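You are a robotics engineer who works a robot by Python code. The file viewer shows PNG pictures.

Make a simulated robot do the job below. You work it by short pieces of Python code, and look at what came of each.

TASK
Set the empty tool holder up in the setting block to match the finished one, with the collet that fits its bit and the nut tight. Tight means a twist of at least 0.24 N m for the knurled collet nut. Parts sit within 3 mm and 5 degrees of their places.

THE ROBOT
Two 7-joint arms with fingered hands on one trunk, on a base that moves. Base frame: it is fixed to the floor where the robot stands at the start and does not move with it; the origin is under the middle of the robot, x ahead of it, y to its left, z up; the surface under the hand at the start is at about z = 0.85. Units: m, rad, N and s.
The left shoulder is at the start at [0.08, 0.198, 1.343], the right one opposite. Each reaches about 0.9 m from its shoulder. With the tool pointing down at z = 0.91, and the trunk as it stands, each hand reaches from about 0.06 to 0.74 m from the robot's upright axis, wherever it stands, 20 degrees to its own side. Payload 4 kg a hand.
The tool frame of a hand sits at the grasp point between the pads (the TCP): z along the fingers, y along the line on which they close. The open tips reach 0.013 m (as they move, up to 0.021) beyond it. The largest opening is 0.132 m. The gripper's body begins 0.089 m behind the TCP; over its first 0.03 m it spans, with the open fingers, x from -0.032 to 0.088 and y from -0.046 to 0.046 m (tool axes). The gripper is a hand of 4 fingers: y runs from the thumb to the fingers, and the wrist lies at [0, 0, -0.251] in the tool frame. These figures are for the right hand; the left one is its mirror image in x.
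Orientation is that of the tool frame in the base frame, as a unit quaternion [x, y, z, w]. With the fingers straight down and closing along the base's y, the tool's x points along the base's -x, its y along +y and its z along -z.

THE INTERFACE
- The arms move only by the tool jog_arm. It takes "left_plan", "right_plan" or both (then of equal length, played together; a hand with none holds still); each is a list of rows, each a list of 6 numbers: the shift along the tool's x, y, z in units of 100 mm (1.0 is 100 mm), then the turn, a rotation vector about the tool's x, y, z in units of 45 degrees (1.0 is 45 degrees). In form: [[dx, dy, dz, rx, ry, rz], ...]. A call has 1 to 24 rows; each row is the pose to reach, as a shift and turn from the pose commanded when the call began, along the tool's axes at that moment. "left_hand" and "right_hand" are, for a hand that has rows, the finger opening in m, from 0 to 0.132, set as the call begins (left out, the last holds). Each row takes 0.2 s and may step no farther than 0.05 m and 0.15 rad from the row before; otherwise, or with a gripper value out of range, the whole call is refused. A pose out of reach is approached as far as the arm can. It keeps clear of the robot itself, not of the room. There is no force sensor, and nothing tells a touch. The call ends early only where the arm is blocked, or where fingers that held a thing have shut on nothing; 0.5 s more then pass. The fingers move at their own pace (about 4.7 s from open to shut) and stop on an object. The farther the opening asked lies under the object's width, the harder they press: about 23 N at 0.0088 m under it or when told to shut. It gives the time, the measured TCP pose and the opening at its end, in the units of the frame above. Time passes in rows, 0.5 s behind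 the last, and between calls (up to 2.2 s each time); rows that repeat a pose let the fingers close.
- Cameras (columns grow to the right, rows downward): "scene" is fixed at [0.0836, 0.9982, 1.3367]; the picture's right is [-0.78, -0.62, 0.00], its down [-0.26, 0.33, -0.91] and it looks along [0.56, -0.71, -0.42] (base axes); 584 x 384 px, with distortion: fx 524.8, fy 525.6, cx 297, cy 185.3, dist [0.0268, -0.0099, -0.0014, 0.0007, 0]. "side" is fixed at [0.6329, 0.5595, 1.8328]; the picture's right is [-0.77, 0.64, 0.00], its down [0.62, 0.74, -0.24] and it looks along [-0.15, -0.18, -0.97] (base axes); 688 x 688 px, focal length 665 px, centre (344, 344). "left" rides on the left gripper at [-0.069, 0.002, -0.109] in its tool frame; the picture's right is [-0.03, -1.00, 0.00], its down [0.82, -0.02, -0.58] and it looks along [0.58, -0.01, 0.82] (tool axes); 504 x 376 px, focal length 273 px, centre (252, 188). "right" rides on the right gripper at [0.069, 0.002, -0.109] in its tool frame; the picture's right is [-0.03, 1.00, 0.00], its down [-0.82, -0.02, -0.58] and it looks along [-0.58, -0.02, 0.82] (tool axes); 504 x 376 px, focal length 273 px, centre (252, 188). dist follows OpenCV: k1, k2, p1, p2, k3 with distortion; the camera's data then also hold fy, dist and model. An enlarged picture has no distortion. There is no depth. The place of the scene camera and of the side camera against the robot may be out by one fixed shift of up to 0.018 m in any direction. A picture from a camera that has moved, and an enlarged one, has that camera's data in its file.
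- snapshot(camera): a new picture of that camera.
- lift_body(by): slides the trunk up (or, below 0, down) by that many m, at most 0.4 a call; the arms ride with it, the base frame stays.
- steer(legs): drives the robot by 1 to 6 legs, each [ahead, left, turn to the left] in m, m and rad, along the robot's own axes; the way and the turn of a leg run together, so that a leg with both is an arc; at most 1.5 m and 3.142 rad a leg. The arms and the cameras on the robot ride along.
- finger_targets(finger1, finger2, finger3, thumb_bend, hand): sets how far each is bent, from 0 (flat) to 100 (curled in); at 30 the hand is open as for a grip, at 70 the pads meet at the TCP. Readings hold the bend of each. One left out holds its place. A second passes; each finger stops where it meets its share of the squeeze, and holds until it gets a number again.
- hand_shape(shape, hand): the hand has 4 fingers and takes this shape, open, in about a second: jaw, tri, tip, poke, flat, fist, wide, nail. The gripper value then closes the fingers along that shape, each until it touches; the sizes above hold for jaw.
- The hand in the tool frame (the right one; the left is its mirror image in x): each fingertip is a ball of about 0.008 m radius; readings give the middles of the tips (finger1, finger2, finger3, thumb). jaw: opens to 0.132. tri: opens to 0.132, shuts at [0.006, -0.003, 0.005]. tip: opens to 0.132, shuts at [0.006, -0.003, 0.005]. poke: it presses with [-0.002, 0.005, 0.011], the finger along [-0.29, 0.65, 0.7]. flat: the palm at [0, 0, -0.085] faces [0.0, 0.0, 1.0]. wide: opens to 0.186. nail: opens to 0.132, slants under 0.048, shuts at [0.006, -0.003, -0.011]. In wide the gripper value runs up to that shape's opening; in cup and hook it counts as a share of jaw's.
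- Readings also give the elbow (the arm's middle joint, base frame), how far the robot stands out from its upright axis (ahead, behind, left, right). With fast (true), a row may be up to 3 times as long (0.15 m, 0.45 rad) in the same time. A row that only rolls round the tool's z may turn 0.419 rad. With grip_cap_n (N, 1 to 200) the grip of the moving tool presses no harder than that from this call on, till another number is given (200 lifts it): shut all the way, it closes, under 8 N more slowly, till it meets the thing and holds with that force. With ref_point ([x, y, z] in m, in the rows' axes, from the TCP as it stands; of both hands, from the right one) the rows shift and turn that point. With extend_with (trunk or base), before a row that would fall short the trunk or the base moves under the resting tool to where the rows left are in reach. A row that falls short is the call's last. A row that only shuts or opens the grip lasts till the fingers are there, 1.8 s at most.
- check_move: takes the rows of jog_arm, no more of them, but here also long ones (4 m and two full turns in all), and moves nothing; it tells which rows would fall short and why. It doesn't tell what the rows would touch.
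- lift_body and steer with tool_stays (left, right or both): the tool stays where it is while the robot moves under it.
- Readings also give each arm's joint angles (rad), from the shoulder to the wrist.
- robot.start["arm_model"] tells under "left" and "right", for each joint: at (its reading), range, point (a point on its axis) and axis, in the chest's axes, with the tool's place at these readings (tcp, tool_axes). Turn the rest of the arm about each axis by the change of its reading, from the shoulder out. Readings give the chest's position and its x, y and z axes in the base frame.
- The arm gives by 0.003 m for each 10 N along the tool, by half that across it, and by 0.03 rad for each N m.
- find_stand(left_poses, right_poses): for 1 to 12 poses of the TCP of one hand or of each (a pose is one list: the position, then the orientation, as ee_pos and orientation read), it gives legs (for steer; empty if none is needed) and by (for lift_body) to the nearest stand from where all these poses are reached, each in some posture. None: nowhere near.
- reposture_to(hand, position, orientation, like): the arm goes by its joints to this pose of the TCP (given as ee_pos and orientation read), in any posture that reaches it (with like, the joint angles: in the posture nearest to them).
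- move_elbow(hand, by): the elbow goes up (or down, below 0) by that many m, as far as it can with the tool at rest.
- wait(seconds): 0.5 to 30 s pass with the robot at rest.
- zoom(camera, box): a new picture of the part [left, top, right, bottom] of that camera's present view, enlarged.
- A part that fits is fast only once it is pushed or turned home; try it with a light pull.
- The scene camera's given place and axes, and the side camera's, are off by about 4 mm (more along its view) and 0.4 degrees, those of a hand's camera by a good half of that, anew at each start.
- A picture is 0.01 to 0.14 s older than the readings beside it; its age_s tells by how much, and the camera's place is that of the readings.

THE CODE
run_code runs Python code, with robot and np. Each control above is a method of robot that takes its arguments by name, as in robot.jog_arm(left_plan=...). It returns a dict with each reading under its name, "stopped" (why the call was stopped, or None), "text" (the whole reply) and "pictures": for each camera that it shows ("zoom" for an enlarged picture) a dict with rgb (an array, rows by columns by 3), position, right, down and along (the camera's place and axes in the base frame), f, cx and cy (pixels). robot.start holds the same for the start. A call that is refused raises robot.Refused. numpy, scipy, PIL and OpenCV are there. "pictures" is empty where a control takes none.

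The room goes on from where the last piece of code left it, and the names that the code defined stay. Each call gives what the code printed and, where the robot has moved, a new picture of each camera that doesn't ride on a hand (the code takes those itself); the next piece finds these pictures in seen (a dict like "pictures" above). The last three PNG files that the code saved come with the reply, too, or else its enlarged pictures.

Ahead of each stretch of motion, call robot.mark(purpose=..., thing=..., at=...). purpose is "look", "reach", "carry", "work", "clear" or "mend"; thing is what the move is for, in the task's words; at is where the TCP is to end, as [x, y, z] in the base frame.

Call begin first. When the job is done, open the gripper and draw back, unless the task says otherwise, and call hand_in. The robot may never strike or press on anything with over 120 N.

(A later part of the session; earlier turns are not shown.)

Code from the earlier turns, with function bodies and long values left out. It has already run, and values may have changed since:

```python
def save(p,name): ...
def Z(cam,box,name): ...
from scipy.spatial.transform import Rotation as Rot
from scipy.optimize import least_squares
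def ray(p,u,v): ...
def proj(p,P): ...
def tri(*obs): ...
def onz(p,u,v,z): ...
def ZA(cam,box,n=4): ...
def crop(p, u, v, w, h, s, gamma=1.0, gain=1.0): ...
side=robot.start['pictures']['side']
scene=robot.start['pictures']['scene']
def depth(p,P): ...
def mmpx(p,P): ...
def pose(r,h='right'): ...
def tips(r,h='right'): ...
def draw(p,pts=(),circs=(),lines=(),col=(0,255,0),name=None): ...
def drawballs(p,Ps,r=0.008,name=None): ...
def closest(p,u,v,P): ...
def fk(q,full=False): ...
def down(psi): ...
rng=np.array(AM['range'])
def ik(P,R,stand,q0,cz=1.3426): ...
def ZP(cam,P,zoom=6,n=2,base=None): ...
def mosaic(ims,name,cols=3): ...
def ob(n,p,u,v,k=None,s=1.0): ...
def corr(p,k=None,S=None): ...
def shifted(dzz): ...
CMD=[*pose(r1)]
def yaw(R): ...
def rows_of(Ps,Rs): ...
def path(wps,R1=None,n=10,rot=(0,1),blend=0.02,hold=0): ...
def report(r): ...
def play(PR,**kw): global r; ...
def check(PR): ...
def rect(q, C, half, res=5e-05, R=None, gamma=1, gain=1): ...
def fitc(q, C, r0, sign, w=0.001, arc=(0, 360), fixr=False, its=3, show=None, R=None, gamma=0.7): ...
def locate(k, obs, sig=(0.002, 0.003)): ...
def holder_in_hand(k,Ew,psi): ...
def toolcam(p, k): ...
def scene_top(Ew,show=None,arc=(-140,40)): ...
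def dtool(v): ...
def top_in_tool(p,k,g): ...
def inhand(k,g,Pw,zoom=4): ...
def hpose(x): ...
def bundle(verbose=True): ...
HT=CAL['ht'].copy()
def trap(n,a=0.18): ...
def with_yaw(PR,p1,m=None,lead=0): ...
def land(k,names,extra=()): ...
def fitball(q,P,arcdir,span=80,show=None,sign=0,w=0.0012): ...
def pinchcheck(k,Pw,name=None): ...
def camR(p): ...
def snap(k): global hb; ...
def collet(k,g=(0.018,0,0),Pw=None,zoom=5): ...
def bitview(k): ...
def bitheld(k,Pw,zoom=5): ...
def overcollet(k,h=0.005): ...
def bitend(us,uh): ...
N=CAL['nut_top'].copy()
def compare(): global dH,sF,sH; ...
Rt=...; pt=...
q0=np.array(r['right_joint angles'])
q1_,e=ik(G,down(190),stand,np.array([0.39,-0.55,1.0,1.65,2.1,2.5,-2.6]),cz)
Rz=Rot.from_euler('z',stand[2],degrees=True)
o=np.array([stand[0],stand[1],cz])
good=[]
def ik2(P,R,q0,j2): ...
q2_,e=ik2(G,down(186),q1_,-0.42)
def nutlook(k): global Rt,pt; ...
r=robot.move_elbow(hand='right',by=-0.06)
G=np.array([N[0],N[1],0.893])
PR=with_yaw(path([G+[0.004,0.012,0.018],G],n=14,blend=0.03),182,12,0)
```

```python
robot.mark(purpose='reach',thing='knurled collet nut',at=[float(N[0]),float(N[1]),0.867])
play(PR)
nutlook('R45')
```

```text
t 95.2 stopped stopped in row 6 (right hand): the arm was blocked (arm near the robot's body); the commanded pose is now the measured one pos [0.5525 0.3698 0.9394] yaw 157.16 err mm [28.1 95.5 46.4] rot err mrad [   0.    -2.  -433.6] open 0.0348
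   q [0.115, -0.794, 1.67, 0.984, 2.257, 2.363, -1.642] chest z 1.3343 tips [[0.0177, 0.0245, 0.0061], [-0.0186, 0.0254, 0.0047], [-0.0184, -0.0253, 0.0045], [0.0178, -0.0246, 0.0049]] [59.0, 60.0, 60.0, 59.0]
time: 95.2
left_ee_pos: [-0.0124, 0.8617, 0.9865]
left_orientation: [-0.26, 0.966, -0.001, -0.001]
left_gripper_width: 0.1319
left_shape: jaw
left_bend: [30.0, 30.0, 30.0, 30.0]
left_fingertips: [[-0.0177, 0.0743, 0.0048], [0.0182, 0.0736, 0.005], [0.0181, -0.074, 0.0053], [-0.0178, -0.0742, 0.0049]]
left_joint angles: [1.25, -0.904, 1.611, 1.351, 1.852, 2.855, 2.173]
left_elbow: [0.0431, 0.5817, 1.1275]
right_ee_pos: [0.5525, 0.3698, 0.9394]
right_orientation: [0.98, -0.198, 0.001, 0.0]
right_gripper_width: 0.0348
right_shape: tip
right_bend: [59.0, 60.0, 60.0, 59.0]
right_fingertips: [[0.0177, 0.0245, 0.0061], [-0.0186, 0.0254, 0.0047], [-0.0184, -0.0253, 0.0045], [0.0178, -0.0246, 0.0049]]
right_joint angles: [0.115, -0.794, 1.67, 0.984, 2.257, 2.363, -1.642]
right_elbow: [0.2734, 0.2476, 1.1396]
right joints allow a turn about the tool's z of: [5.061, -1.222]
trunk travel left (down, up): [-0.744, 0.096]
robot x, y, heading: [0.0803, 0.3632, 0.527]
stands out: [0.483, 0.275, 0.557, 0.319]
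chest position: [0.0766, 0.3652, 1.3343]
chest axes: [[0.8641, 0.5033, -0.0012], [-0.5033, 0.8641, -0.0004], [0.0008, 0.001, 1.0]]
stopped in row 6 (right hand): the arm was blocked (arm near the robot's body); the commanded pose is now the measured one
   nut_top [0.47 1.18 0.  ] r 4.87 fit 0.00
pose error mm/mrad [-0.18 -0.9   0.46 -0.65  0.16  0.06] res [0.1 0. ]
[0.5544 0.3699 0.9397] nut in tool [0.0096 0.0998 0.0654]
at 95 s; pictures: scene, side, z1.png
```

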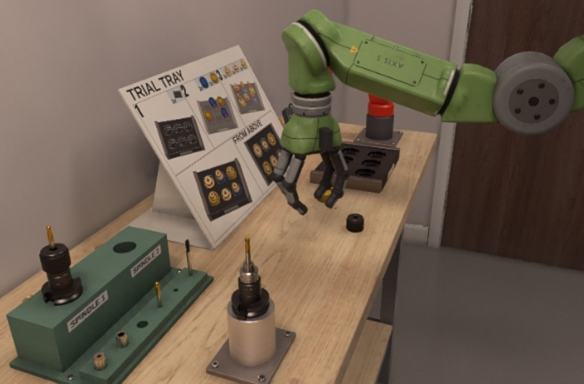

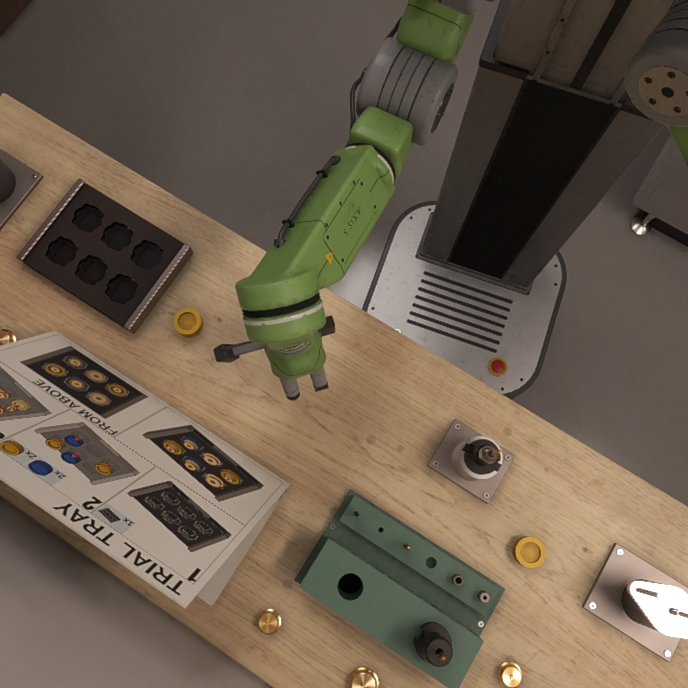

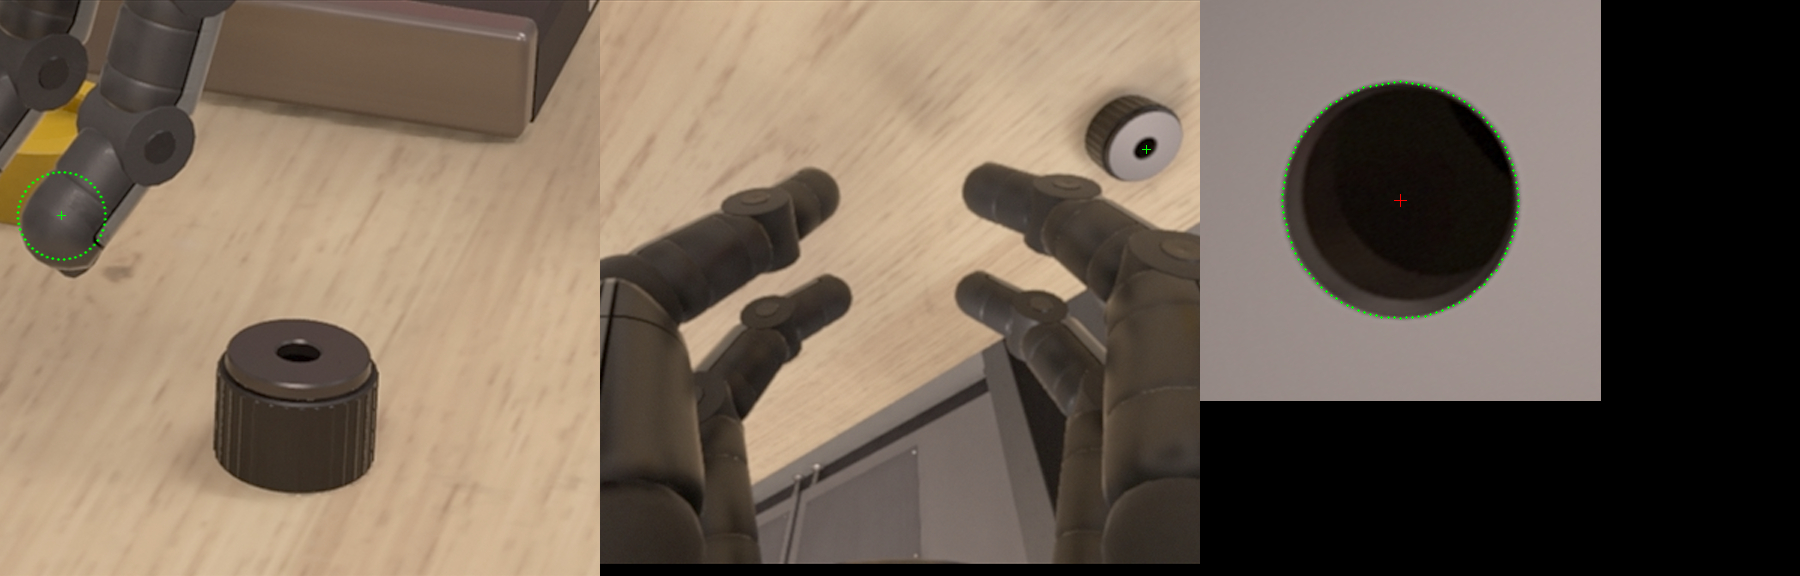

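```python
robot.mark(purpose='mend',thing='knurled collet nut',at=[0.484,0.295,0.939])
r=robot.steer(legs=[[-0.098,-0.030,0.0]]);print(r['robot x, y, heading'],r['stopped'])
CMD[0],CMD[1]=pose(r);report(r)
nutlook('R46')
CMD[0]=(CMD[0]+2*pt)/3
PR=with_yaw(path([G+[0,0,0.012],G],n=10,blend=0.03),200,9,0)
txt=robot.check_move(right_plan=rows_of(*PR))['text'];print(txt)
if 'every row is in reach' in txt and np.linalg.norm(pt[:2]-N[:2])<0.08:
    robot.mark(purpose='reach',thing='knurled collet nut',at=[float(N[0]),float(N[1]),0.867])
    play(PR);nutlook('R47')
```

```text
[0.0076, 0.2882, 0.525] None
t 97.8 stopped None pos [0.4823 0.2935 0.9389] yaw 157.27 err mm [0. 0. 0.] rot err mrad [0. 0. 0.] open 0.0348
   q [0.117, -0.794, 1.67, 0.984, 2.258, 2.363, -1.642] chest z 1.335 tips [[0.0177, 0.0245, 0.0061], [-0.0186, 0.0254, 0.0047], [-0.0184, -0.0253, 0.0045], [0.0178, -0.0246, 0.0049]] [59.0, 60.0, 60.0, 59.0]
   nut_top [-0.66  0.33  0.  ] r 4.46 fit 0.04
pose error mm/mrad [ 0.63 -0.32 -0.08 -0.12 -0.24 -0.01] res [ 0.  -0.1]
[0.4832 0.2937 0.9401] nut in tool [0.0454 0.0021 0.0657]
every row is in reach
right fingertips at the last pose, as now bent (base frame): [[0.551, 0.259, 0.885], [0.517, 0.246, 0.886], [0.5, 0.293, 0.886], [0.534, 0.306, 0.886]]
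t 99.7 stopped stopped in row 6 (right hand): the arm was blocked; the commanded pose is now the measured one pos [0.4961 0.2865 0.9234] yaw 174.38 err mm [-28.3  12.2  30.4] rot err mrad [  -5.     5.3 -447.1] open 0.0348
   q [0.15, -0.737, 1.653, 0.908, 2.29, 2.313, -1.944] chest z 1.3319 tips [[0.0177, 0.0245, 0.0061], [-0.0186, 0.0254, 0.0047], [-0.0184, -0.0253, 0.0045], [0.0178, -0.0246, 0.0049]] [59.0, 60.0, 60.0, 59.0]
time: 99.7
left_ee_pos: [-0.0849, 0.7863, 0.986]
left_orientation: [-0.262, 0.965, 0.0, -0.001]
left_gripper_width: 0.1319
left_shape: jaw
left_bend: [30.0, 30.0, 30.0, 30.0]
left_fingertips: [[-0.0177, 0.0743, 0.0048], [0.0182, 0.0736, 0.005], [0.0181, -0.074, 0.0053], [-0.0178, -0.0742, 0.0049]]
left_joint angles: [1.25, -0.911, 1.627, 1.344, 1.847, 2.859, 2.168]
left_elbow: [-0.0252, 0.5075, 1.1299]
right_ee_pos: [0.4961, 0.2865, 0.9234]
right_orientation: [0.999, -0.049, -0.003, 0.002]
right_gripper_width: 0.0348
right_shape: tip
right_bend: [59.0, 60.0, 60.0, 59.0]
right_fingertips: [[0.0177, 0.0245, 0.0061], [-0.0186, 0.0254, 0.0047], [-0.0184, -0.0253, 0.0045], [0.0178, -0.0246, 0.0049]]
right_joint angles: [0.15, -0.737, 1.653, 0.908, 2.29, 2.313, -1.944]
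right_elbow: [0.2161, 0.1763, 1.1308]
right joints allow a turn about the tool's z of: [5.411, -1.047]
trunk travel left (down, up): [-0.742, 0.098]
robot x, y, heading: [0.0079, 0.2885, 0.525]
stands out: [0.504, 0.275, 0.557, 0.316]
chest position: [0.0079, 0.2897, 1.3319]
chest axes: [[0.8629, 0.5054, -0.0007], [-0.5054, 0.8629, -0.0004], [0.0005, 0.0007, 1.0]]
stopped in row 6 (right hand): the arm was blocked; the commanded pose is now the measured one
   nut_top [-1.02 -1.68  0.  ] r 4.29 fit 0.00
pose error mm/mrad [ 0.92  1.62 -0.3   0.54 -0.24  0.35] res [-0.2 -0.1]
[0.4976 0.288  0.9251] nut in tool [0.0284 0.0107 0.0505]
at 100 s; pictures: scene, side, z1.png
```

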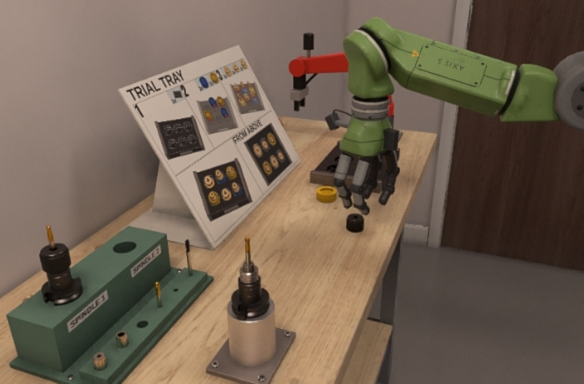

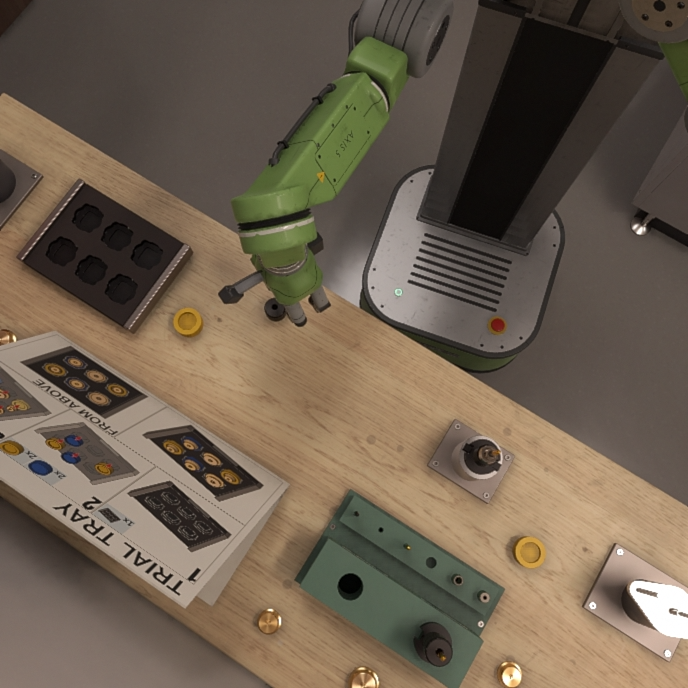

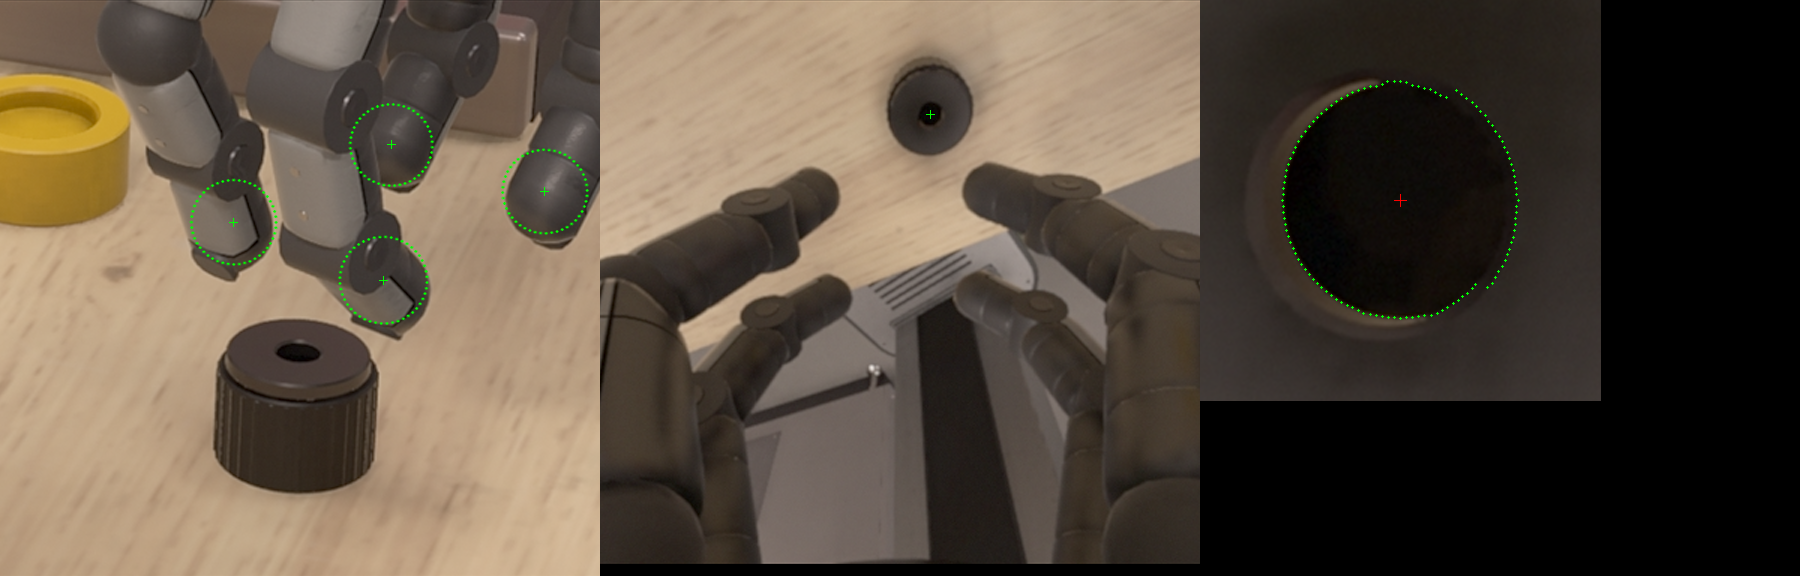

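```python
CMD[0]=(pose(r)[0]+pt)/2;CMD[1]=pose(r)[1]
PR=path([G+[0,0,0.008],G],down(195),n=10,blend=0.03)
play(PR);nutlook('R48')
```

```text
t 100.7 stopped stopped in row 4 (right hand): the arm was blocked; the commanded pose is now the measured one pos [0.4972 0.2872 0.9213] yaw 176.68 err mm [-27.2  12.9  28.3] rot err mrad [  -4.8    5.4 -319.8] open 0.0348
   q [0.15, -0.731, 1.639, 0.92, 2.285, 2.32, -1.986] chest z 1.3289 tips [[0.0177, 0.0245, 0.0061], [-0.0186, 0.0254, 0.0047], [-0.0184, -0.0253, 0.0045], [0.0178, -0.0246, 0.0049]] [59.0, 60.0, 60.0, 59.0]
time: 100.7
left_ee_pos: [-0.0833, 0.7863, 0.986]
left_orientation: [-0.262, 0.965, -0.001, 0.0]
left_gripper_width: 0.1319
left_shape: jaw
left_bend: [30.0, 30.0, 30.0, 30.0]
left_fingertips: [[-0.0177, 0.0743, 0.0048], [0.0182, 0.0736, 0.005], [0.0181, -0.074, 0.0053], [-0.0178, -0.0742, 0.0049]]
left_joint angles: [1.25, -0.92, 1.642, 1.335, 1.843, 2.864, 2.162]
left_elbow: [-0.0252, 0.5075, 1.1299]
right_ee_pos: [0.4972, 0.2872, 0.9213]
right_orientation: [1.0, -0.029, -0.003, 0.002]
right_gripper_width: 0.0348
right_shape: tip
right_bend: [59.0, 60.0, 60.0, 59.0]
right_fingertips: [[0.0177, 0.0245, 0.0061], [-0.0186, 0.0254, 0.0047], [-0.0184, -0.0253, 0.0045], [0.0178, -0.0246, 0.0049]]
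right_joint angles: [0.15, -0.731, 1.639, 0.92, 2.285, 2.32, -1.986]
right_elbow: [0.2126, 0.1776, 1.1307]
right joints allow a turn about the tool's z of: [5.411, -1.047]
trunk travel left (down, up): [-0.739, 0.101]
robot x, y, heading: [0.0079, 0.2885, 0.525]
stands out: [0.506, 0.275, 0.557, 0.317]
chest position: [0.0074, 0.291, 1.3289]
chest axes: [[0.8629, 0.5054, -0.0009], [-0.5054, 0.8629, -0.0003], [0.0007, 0.0007, 1.0]]
stopped in row 4 (right hand): the arm was blocked; the commanded pose is now the measured one
   nut_top [-2.1  -0.34  0.  ] r 4.26 fit 0.03
pose error mm/mrad [ 1.92  0.29 -0.52  0.13 -0.49  0.21] res [-0.  -0.2]
[0.4986 0.2881 0.9216] nut in tool [0.0269 0.012  0.0471]
at 101 s; pictures: scene, side, z1.png
```

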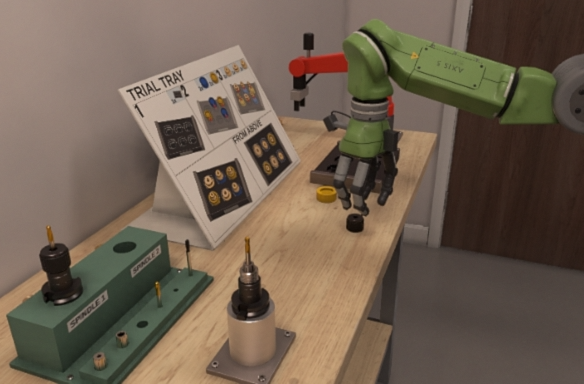

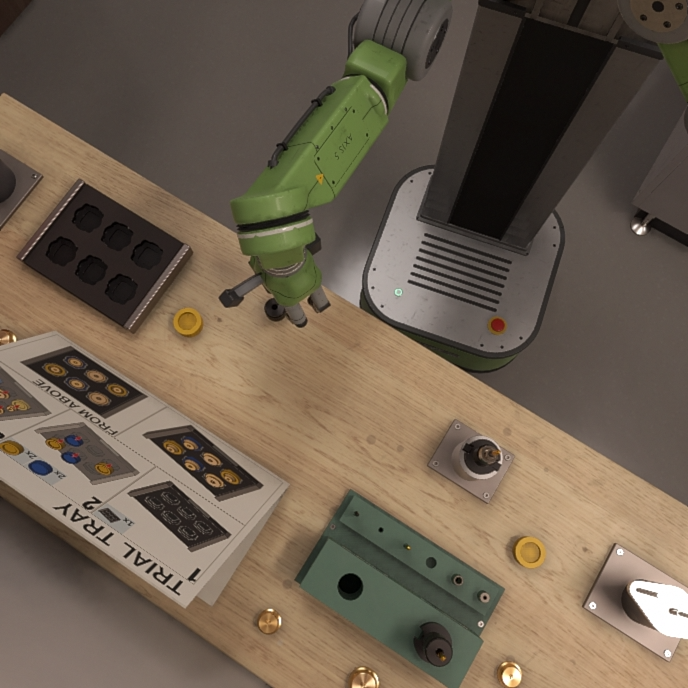

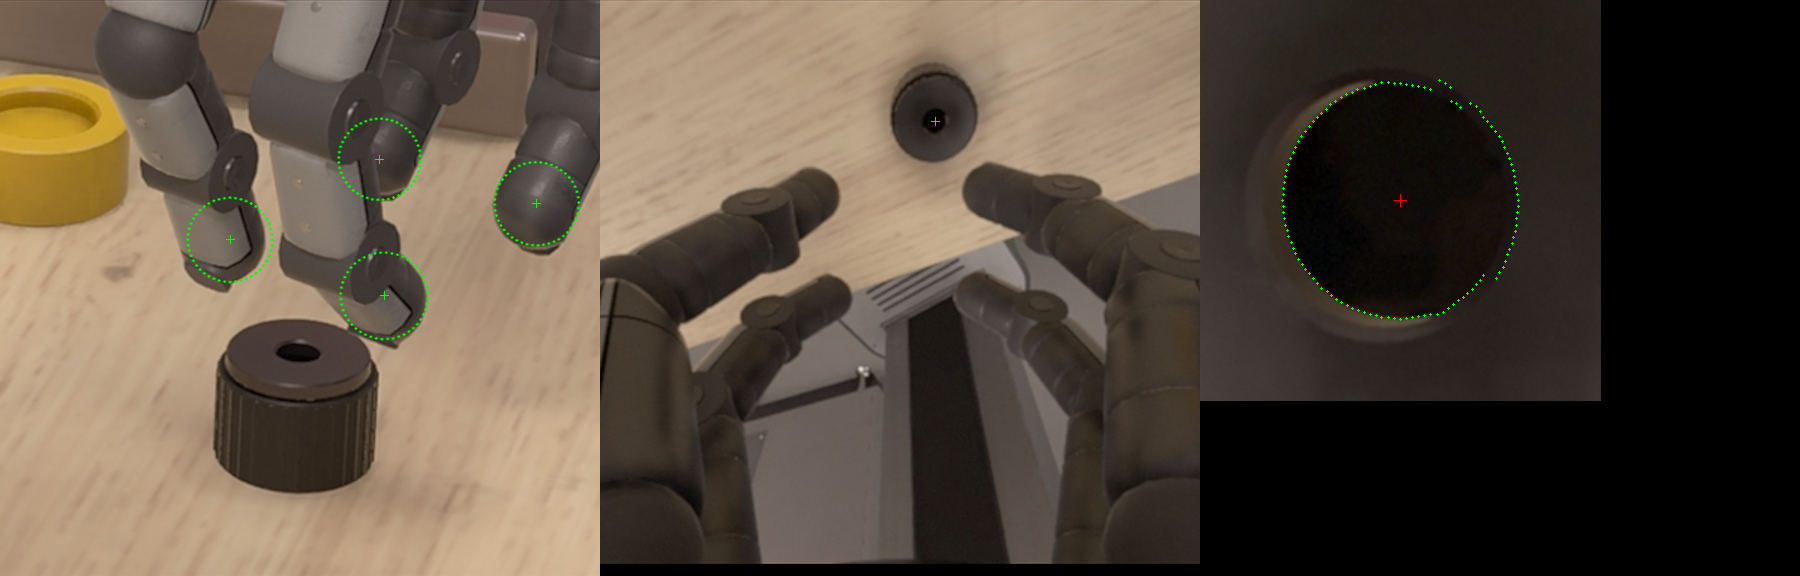

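```python
robot.mark(purpose='mend',thing='knurled collet nut',at=[float(x) for x in pt])
r=robot.lift_body(by=0.07,tool_stays='both');print(r['text'])
CMD[0],CMD[1]=pose(r)
nutlook('R49')
```

```text
time: 102.7
left_ee_pos: [-0.0841, 0.7852, 0.9844]
left_orientation: [-0.262, 0.965, -0.001, 0.0]
left_gripper_width: 0.1319
left_shape: jaw
left_bend: [30.0, 30.0, 30.0, 30.0]
left_fingertips: [[-0.0177, 0.0743, 0.0048], [0.0182, 0.0736, 0.005], [0.0181, -0.074, 0.0053], [-0.0178, -0.0742, 0.0049]]
left_joint angles: [1.25, -0.901, 1.59, 1.356, 1.892, 2.812, 2.213]
left_elbow: [-0.0243, 0.5049, 1.1274]
right_ee_pos: [0.4986, 0.2885, 0.9205]
right_orientation: [1.0, -0.029, -0.002, 0.001]
right_gripper_width: 0.0348
right_shape: tip
right_bend: [59.0, 60.0, 60.0, 59.0]
right_fingertips: [[0.0177, 0.0245, 0.0061], [-0.0186, 0.0254, 0.0047], [-0.0184, -0.0253, 0.0045], [0.0178, -0.0246, 0.0049]]
right_joint angles: [0.15, -0.747, 1.667, 0.864, 2.337, 2.243, -1.934]
right_elbow: [0.2136, 0.174, 1.1428]
right hand out of reach, approached as far as the arm can: row 1
trunk travel left (down, up): [-0.749, 0.091]
robot x, y, heading: [0.0079, 0.2885, 0.525]
stands out: [0.507, 0.275, 0.557, 0.317]
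chest position: [0.0077, 0.2911, 1.3381]
chest axes: [[0.8629, 0.5054, -0.0008], [-0.5054, 0.8629, -0.0003], [0.0006, 0.0007, 1.0]]
   nut_top [-0.96 -0.3   0.  ] r 4.26 fit 0.00
pose error mm/mrad [ 0.88  0.27 -0.24  0.1  -0.22  0.12] res [-0.  -0.1]
[0.4987 0.2887 0.9214] nut in tool [0.0268 0.0127 0.0469]
at 103 s; pictures: scene, side, z1.png
```

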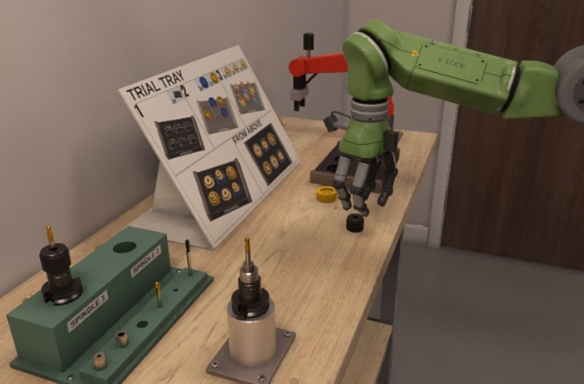

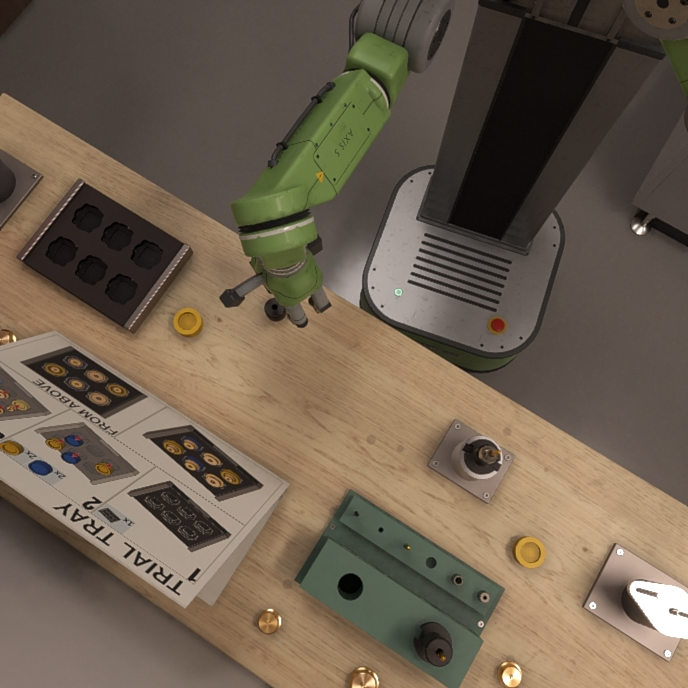

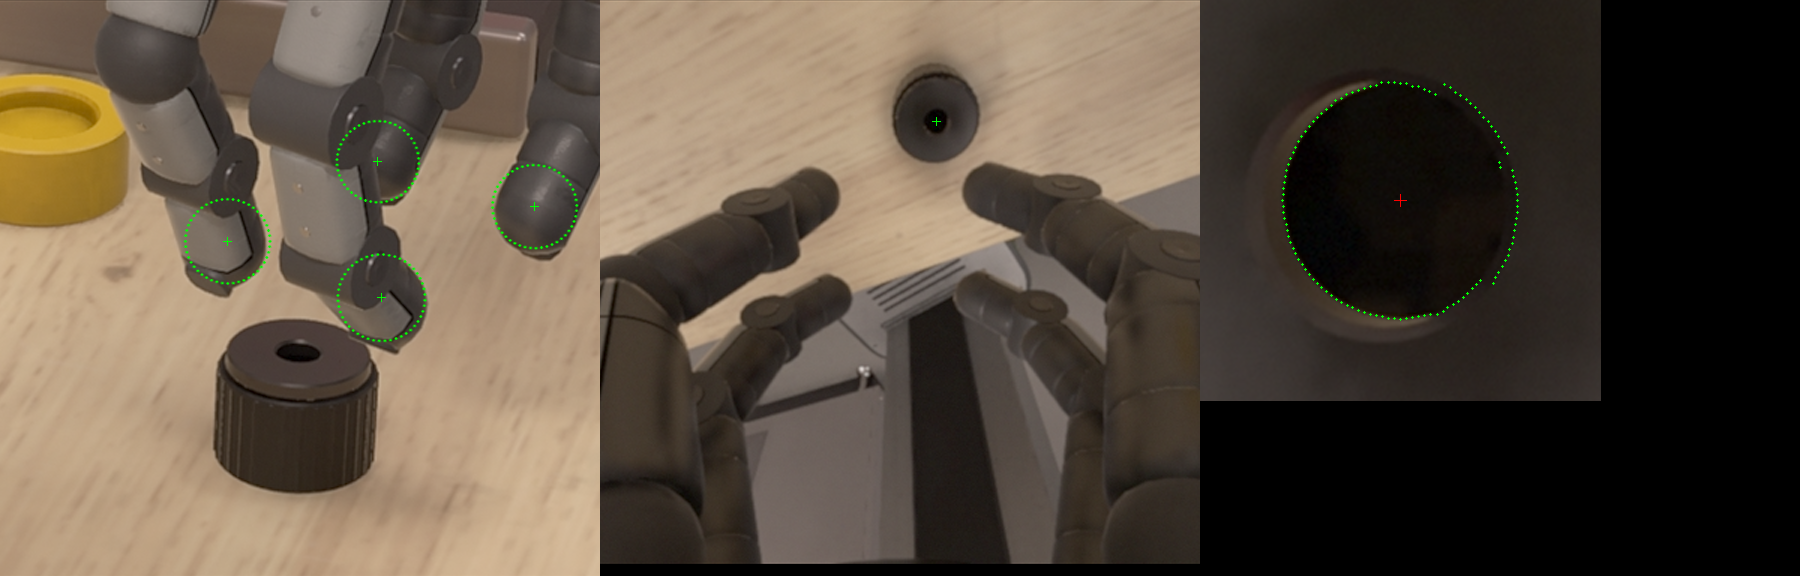

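```python
def leg_to(x,y,hd):
    x0,y0,h0=r['robot x, y, heading'];th=np.radians(hd)-h0
    d=Rot.from_euler('z',-h0).apply([x-x0,y-y0,0])[:2]
    V=np.array([[np.sin(th),-(1-np.cos(th))],[1-np.cos(th),np.sin(th)]])/th
    return [float(v) for v in list(np.linalg.solve(V,d))+[th]]
leg=leg_to(-0.045,0.350,18);print(leg)
r=robot.steer(legs=[leg],tool_stays='right');print(r['text'])
CMD[0],CMD[1]=pose(r)
nutlook('R50')
```

```text
[-0.02330094330266218, 0.07785986305742136, -0.2108407346410207]
time: 105.2
left_ee_pos: [-0.0316, 0.8537, 0.9849]
left_orientation: [-0.16, 0.987, 0.0, -0.001]
left_gripper_width: 0.1319
left_shape: jaw
left_bend: [30.0, 30.0, 30.0, 30.0]
left_fingertips: [[-0.0177, 0.0743, 0.0048], [0.0182, 0.0736, 0.005], [0.0181, -0.074, 0.0053], [-0.0178, -0.0742, 0.0049]]
left_joint angles: [1.25, -0.899, 1.59, 1.356, 1.892, 2.81, 2.213]
left_elbow: [-0.0297, 0.5662, 1.1291]
right_ee_pos: [0.499, 0.289, 0.9199]
right_orientation: [1.0, -0.03, -0.004, 0.001]
right_gripper_width: 0.0348
right_shape: tip
right_bend: [59.0, 60.0, 60.0, 59.0]
right_fingertips: [[0.0177, 0.0245, 0.0061], [-0.0186, 0.0254, 0.0047], [-0.0184, -0.0253, 0.0045], [0.0178, -0.0246, 0.0049]]
right_joint angles: [0.079, -0.339, 1.508, 0.597, 2.356, 2.213, -2.053]
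right_elbow: [0.2031, 0.2134, 1.1475]
trunk travel left (down, up): [-0.749, 0.091]
robot x, y, heading: [-0.0497, 0.3504, 0.322]
stands out: [0.589, 0.275, 0.557, 0.299]
chest position: [-0.0443, 0.3501, 1.3404]
chest axes: [[0.9484, 0.3171, -0.0014], [-0.3171, 0.9484, 0.0], [0.0013, 0.0005, 1.0]]
   nut_top [0.25 0.82 0.  ] r 4.26 fit 0.04
pose error mm/mrad [-0.21 -0.79  0.11 -0.24  0.05 -0.14] res [0.1 0. ]
[0.5005 0.2898 0.9217] nut in tool [0.0252 0.0139 0.0471]
at 105 s; pictures: scene, side, z1.png
```

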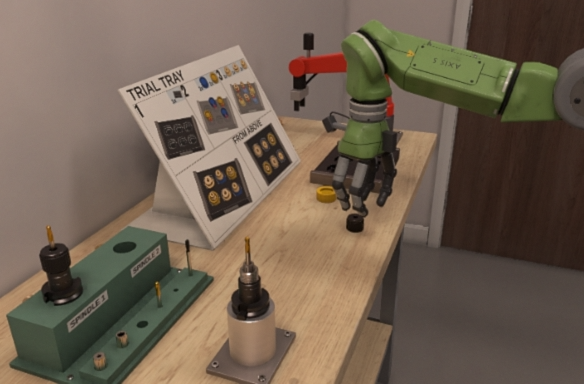

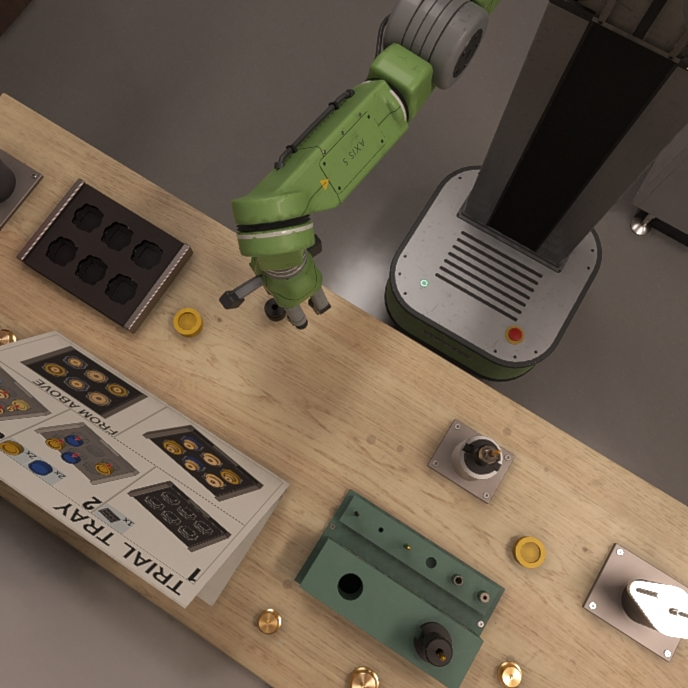

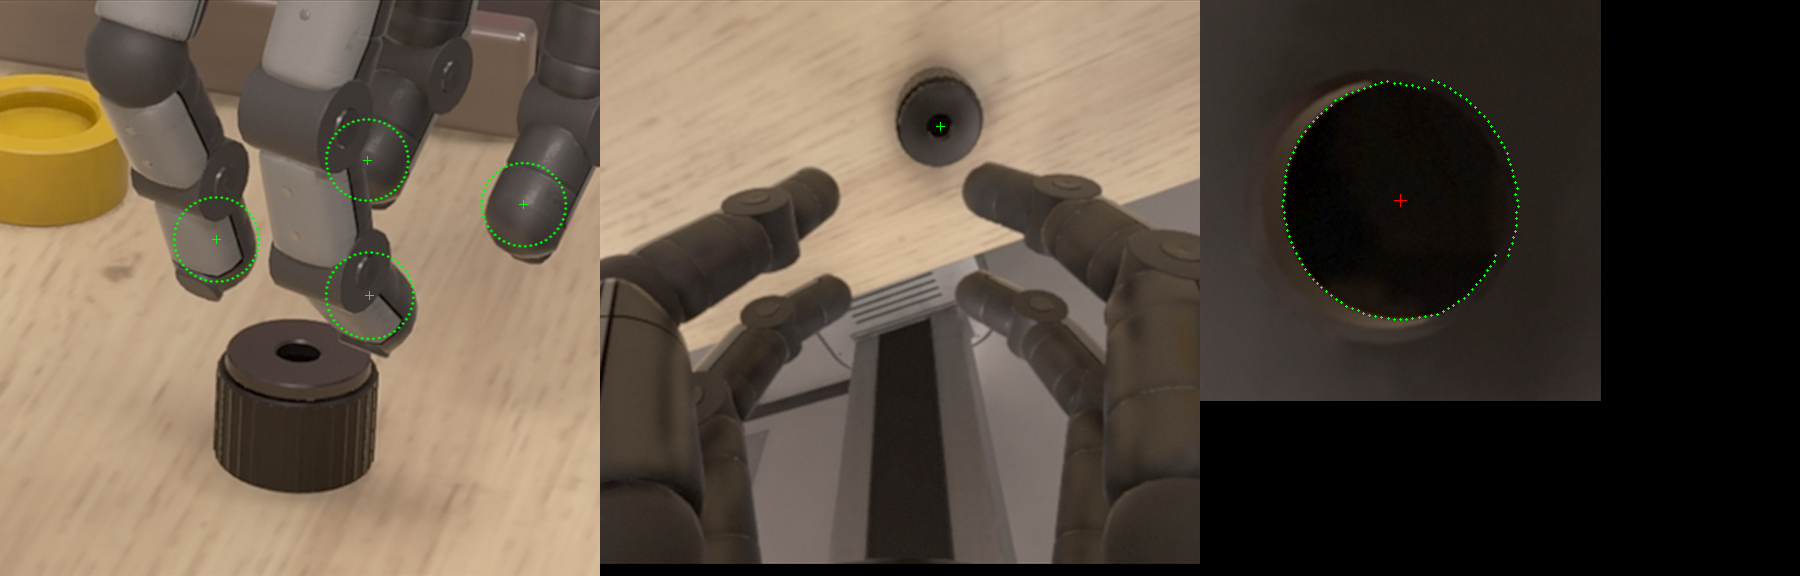

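```python
CMD[0]=np.array([0.5000,0.2894,0.9203])
robot.mark(purpose='reach',thing='knurled collet nut',at=[float(N[0]),float(N[1]),0.8675])
play(path([[N[0],N[1],0.903],[N[0],N[1],0.8675]],down(205),n=12,blend=0.012,rot=(0,0.75)))
def nuttool(k,g,Pw,zoom=6,arc=(90,270)):
    snap(k);a=ZP('right',[0.0,0,0.0],2.2,3,toolcam(hb,k));q=toolcam(a,k)
    f=fitc(q,g,0.0145,0,0.003,its=5,arc=arc,fixr=True);print('  nut top in tool',f)
    s2=ZP('scene',Pw,zoom,3,corr(scene))
    ft=np.array(r['right_fingertips']);ft[:,0]=np.sign(ft[:,0])*0.018
    q1=crop(corr(s2),292,192,400,384,2,0.6,1.3);q2=crop(q,252,188,400,376,2,0.6,1.3)
    return q1,q2,[draw(q1),draw(q2,[[0,0,g[2]]],circs=[(f[0],0.0145),(f[0],0.0049)])]
q1,q2,ims=nuttool('R51',[0,0,-0.007],N+[0,0,0.0]);mosaic([drawballs(q1,tips(r)),ims[1]],'z1.png')
```

```text
t 108.1 stopped None pos [0.5245 0.2741 0.8671] yaw -154.93 err mm [ 0.1 -0.2 -0.4] rot err mrad [ 0.9 -3.9  1.2] open 0.0348
   q [0.127, -0.22, 1.332, 0.545, 2.466, 2.028, -2.489] chest z 1.3358 tips [[0.0177, 0.0245, 0.0061], [-0.0186, 0.0254, 0.0047], [-0.0184, -0.0253, 0.0045], [0.0178, -0.0246, 0.0049]] [59.0, 60.0, 60.0, 59.0]
  nut top in tool (array([ 0.0011,  0.0009, -0.007 ]), 0.0145, 0.09555622197453782)
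at 108 s; pictures: scene, side, z1.png
```

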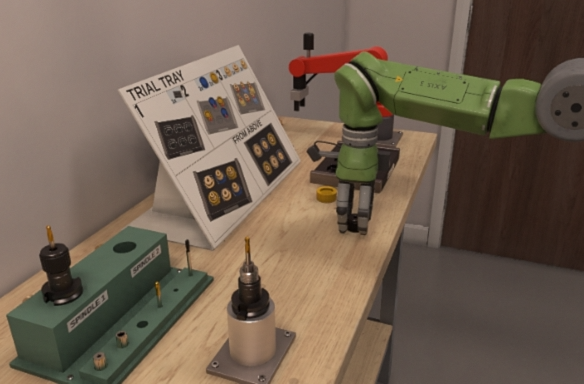

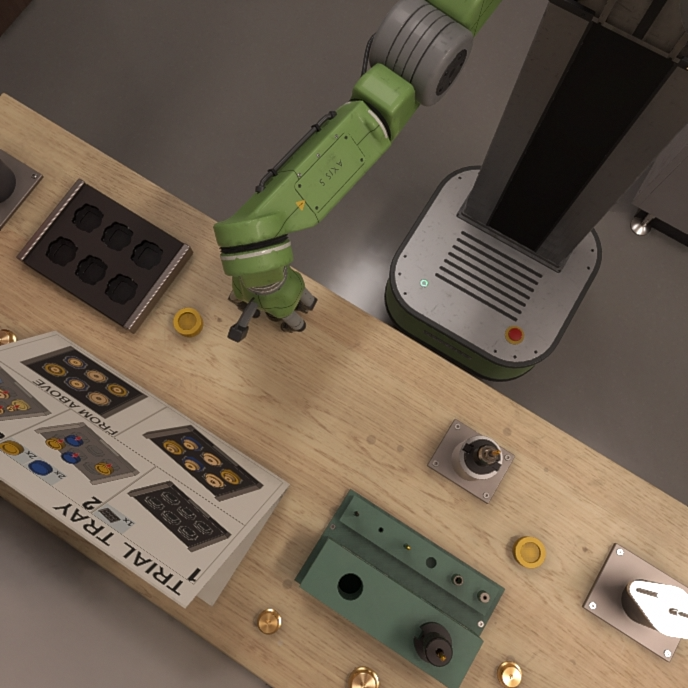

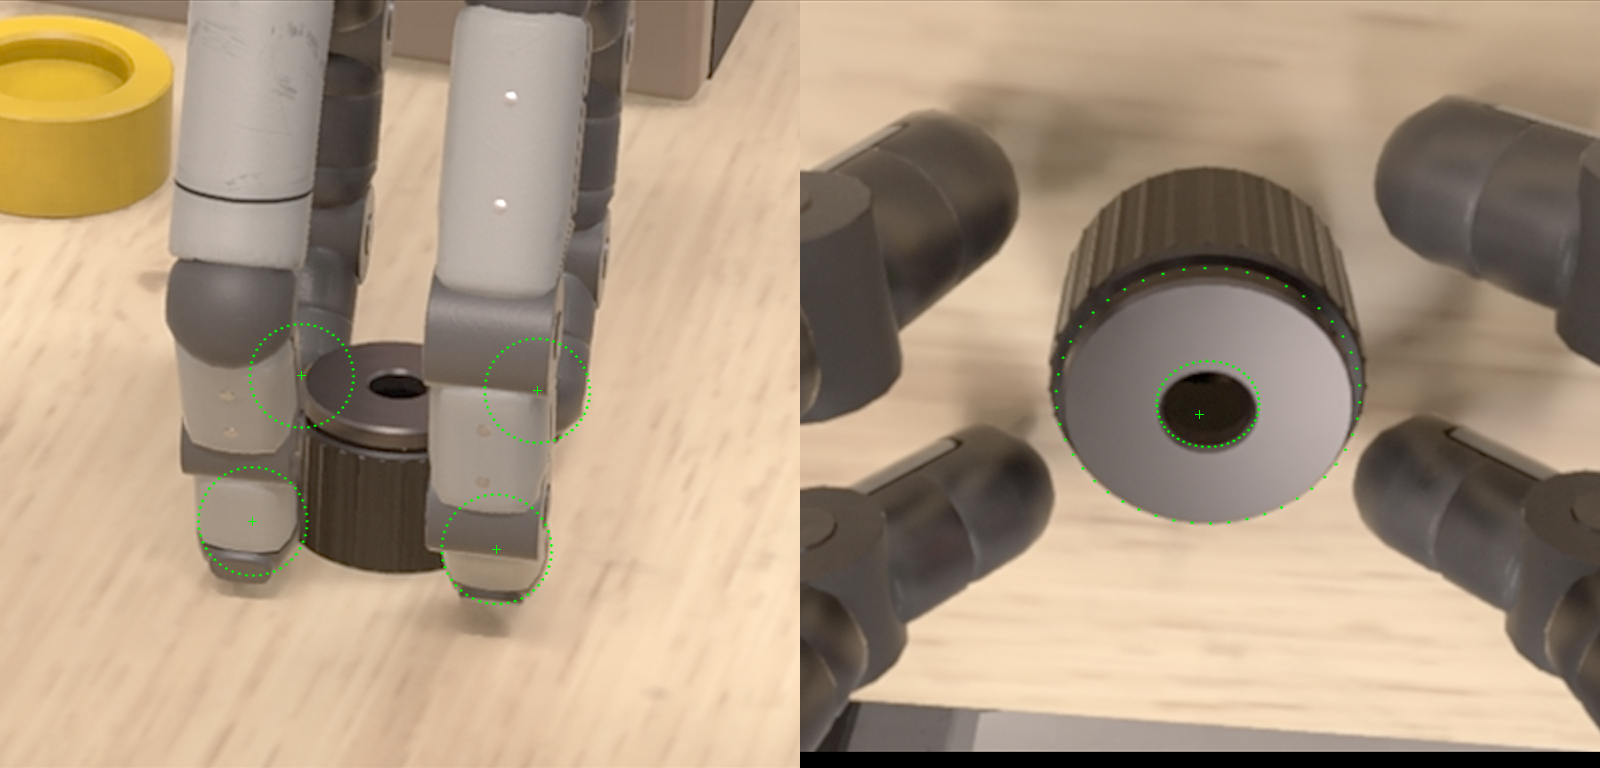

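```python
play(path([CMD[0]],n=1),right_hand=0.0,grip_cap_n=10)
def nuttool(k,g,Pw,zoom=6):
    snap(k);a=ZP('right',[0.0,0,0.0],2.2,3,toolcam(hb,k));q=toolcam(a,k)
    f=fitc(q,g,0.0045,1,0.0025,its=5)
    f=fitc(q,f[0],0.0137,-1,0.0008,its=4);print('  nut top in tool',f)
    s2=ZP('scene',Pw,zoom,3,corr(scene))
    q1=crop(corr(s2),292,192,400,384,2,0.6,1.3);q2=crop(q,252,188,400,376,2,0.6,1.3)
    return q1,q2,[draw(q1),draw(q2,[[0,0,g[2]]],circs=[(f[0],f[1])])]
q1,q2,i0=nuttool('R52',[0,0,-0.007],N);mosaic(i0,'z1.png')
ft=np.abs(np.array(r['right_fingertips'])[:,1])
if 0.008<ft.mean()<0.0145:
    robot.mark(purpose='carry',thing='knurled collet nut',at=[float(HT[0]),float(HT[1]),0.99])
    play(path([CMD[0]+[0,0,0.012]],n=3))
    q1,q2,i1=nuttool('R53',[0,0,-0.007],N);mosaic(i1,'z2.png')
```

```text
t 109.8 stopped None pos [0.5246 0.2741 0.8667] yaw -154.93 err mm [ 0.2 -0.2 -0.8] rot err mrad [ 0.9 -3.9  1.2] open 0.0081
   q [0.127, -0.22, 1.332, 0.545, 2.466, 2.028, -2.487] chest z 1.3357 tips [[0.018, 0.0081, 0.0045], [-0.0184, 0.01, 0.0039], [-0.0181, -0.0136, 0.0042], [0.0194, -0.0102, 0.004]] [70.0, 69.0, 68.0, 68.0]
  nut top in tool (array([-0.0009, -0.0011, -0.007 ]), np.float64(0.013945454555706322), 0.0674799487211334)
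t 111.0 stopped None pos [0.525  0.2745 0.8788] yaw -154.93 err mm [ 0.6  0.2 -0.7] rot err mrad [ 0.9 -3.9  1.2] open 0.0071
   q [0.127, -0.222, 1.361, 0.541, 2.447, 2.063, -2.508] chest z 1.3357 tips [[0.018, 0.0081, 0.0045], [-0.0178, 0.0094, 0.0043], [-0.0178, -0.0122, 0.0041], [0.0186, -0.0086, 0.0041]] [70.0, 70.0, 68.0, 68.0]
  nut top in tool (array([-0.001 , -0.0008, -0.007 ]), np.float64(0.013951684029720773), 0.03412129407024539)
at 111 s; pictures: scene, side, z1.png, z2.png
```

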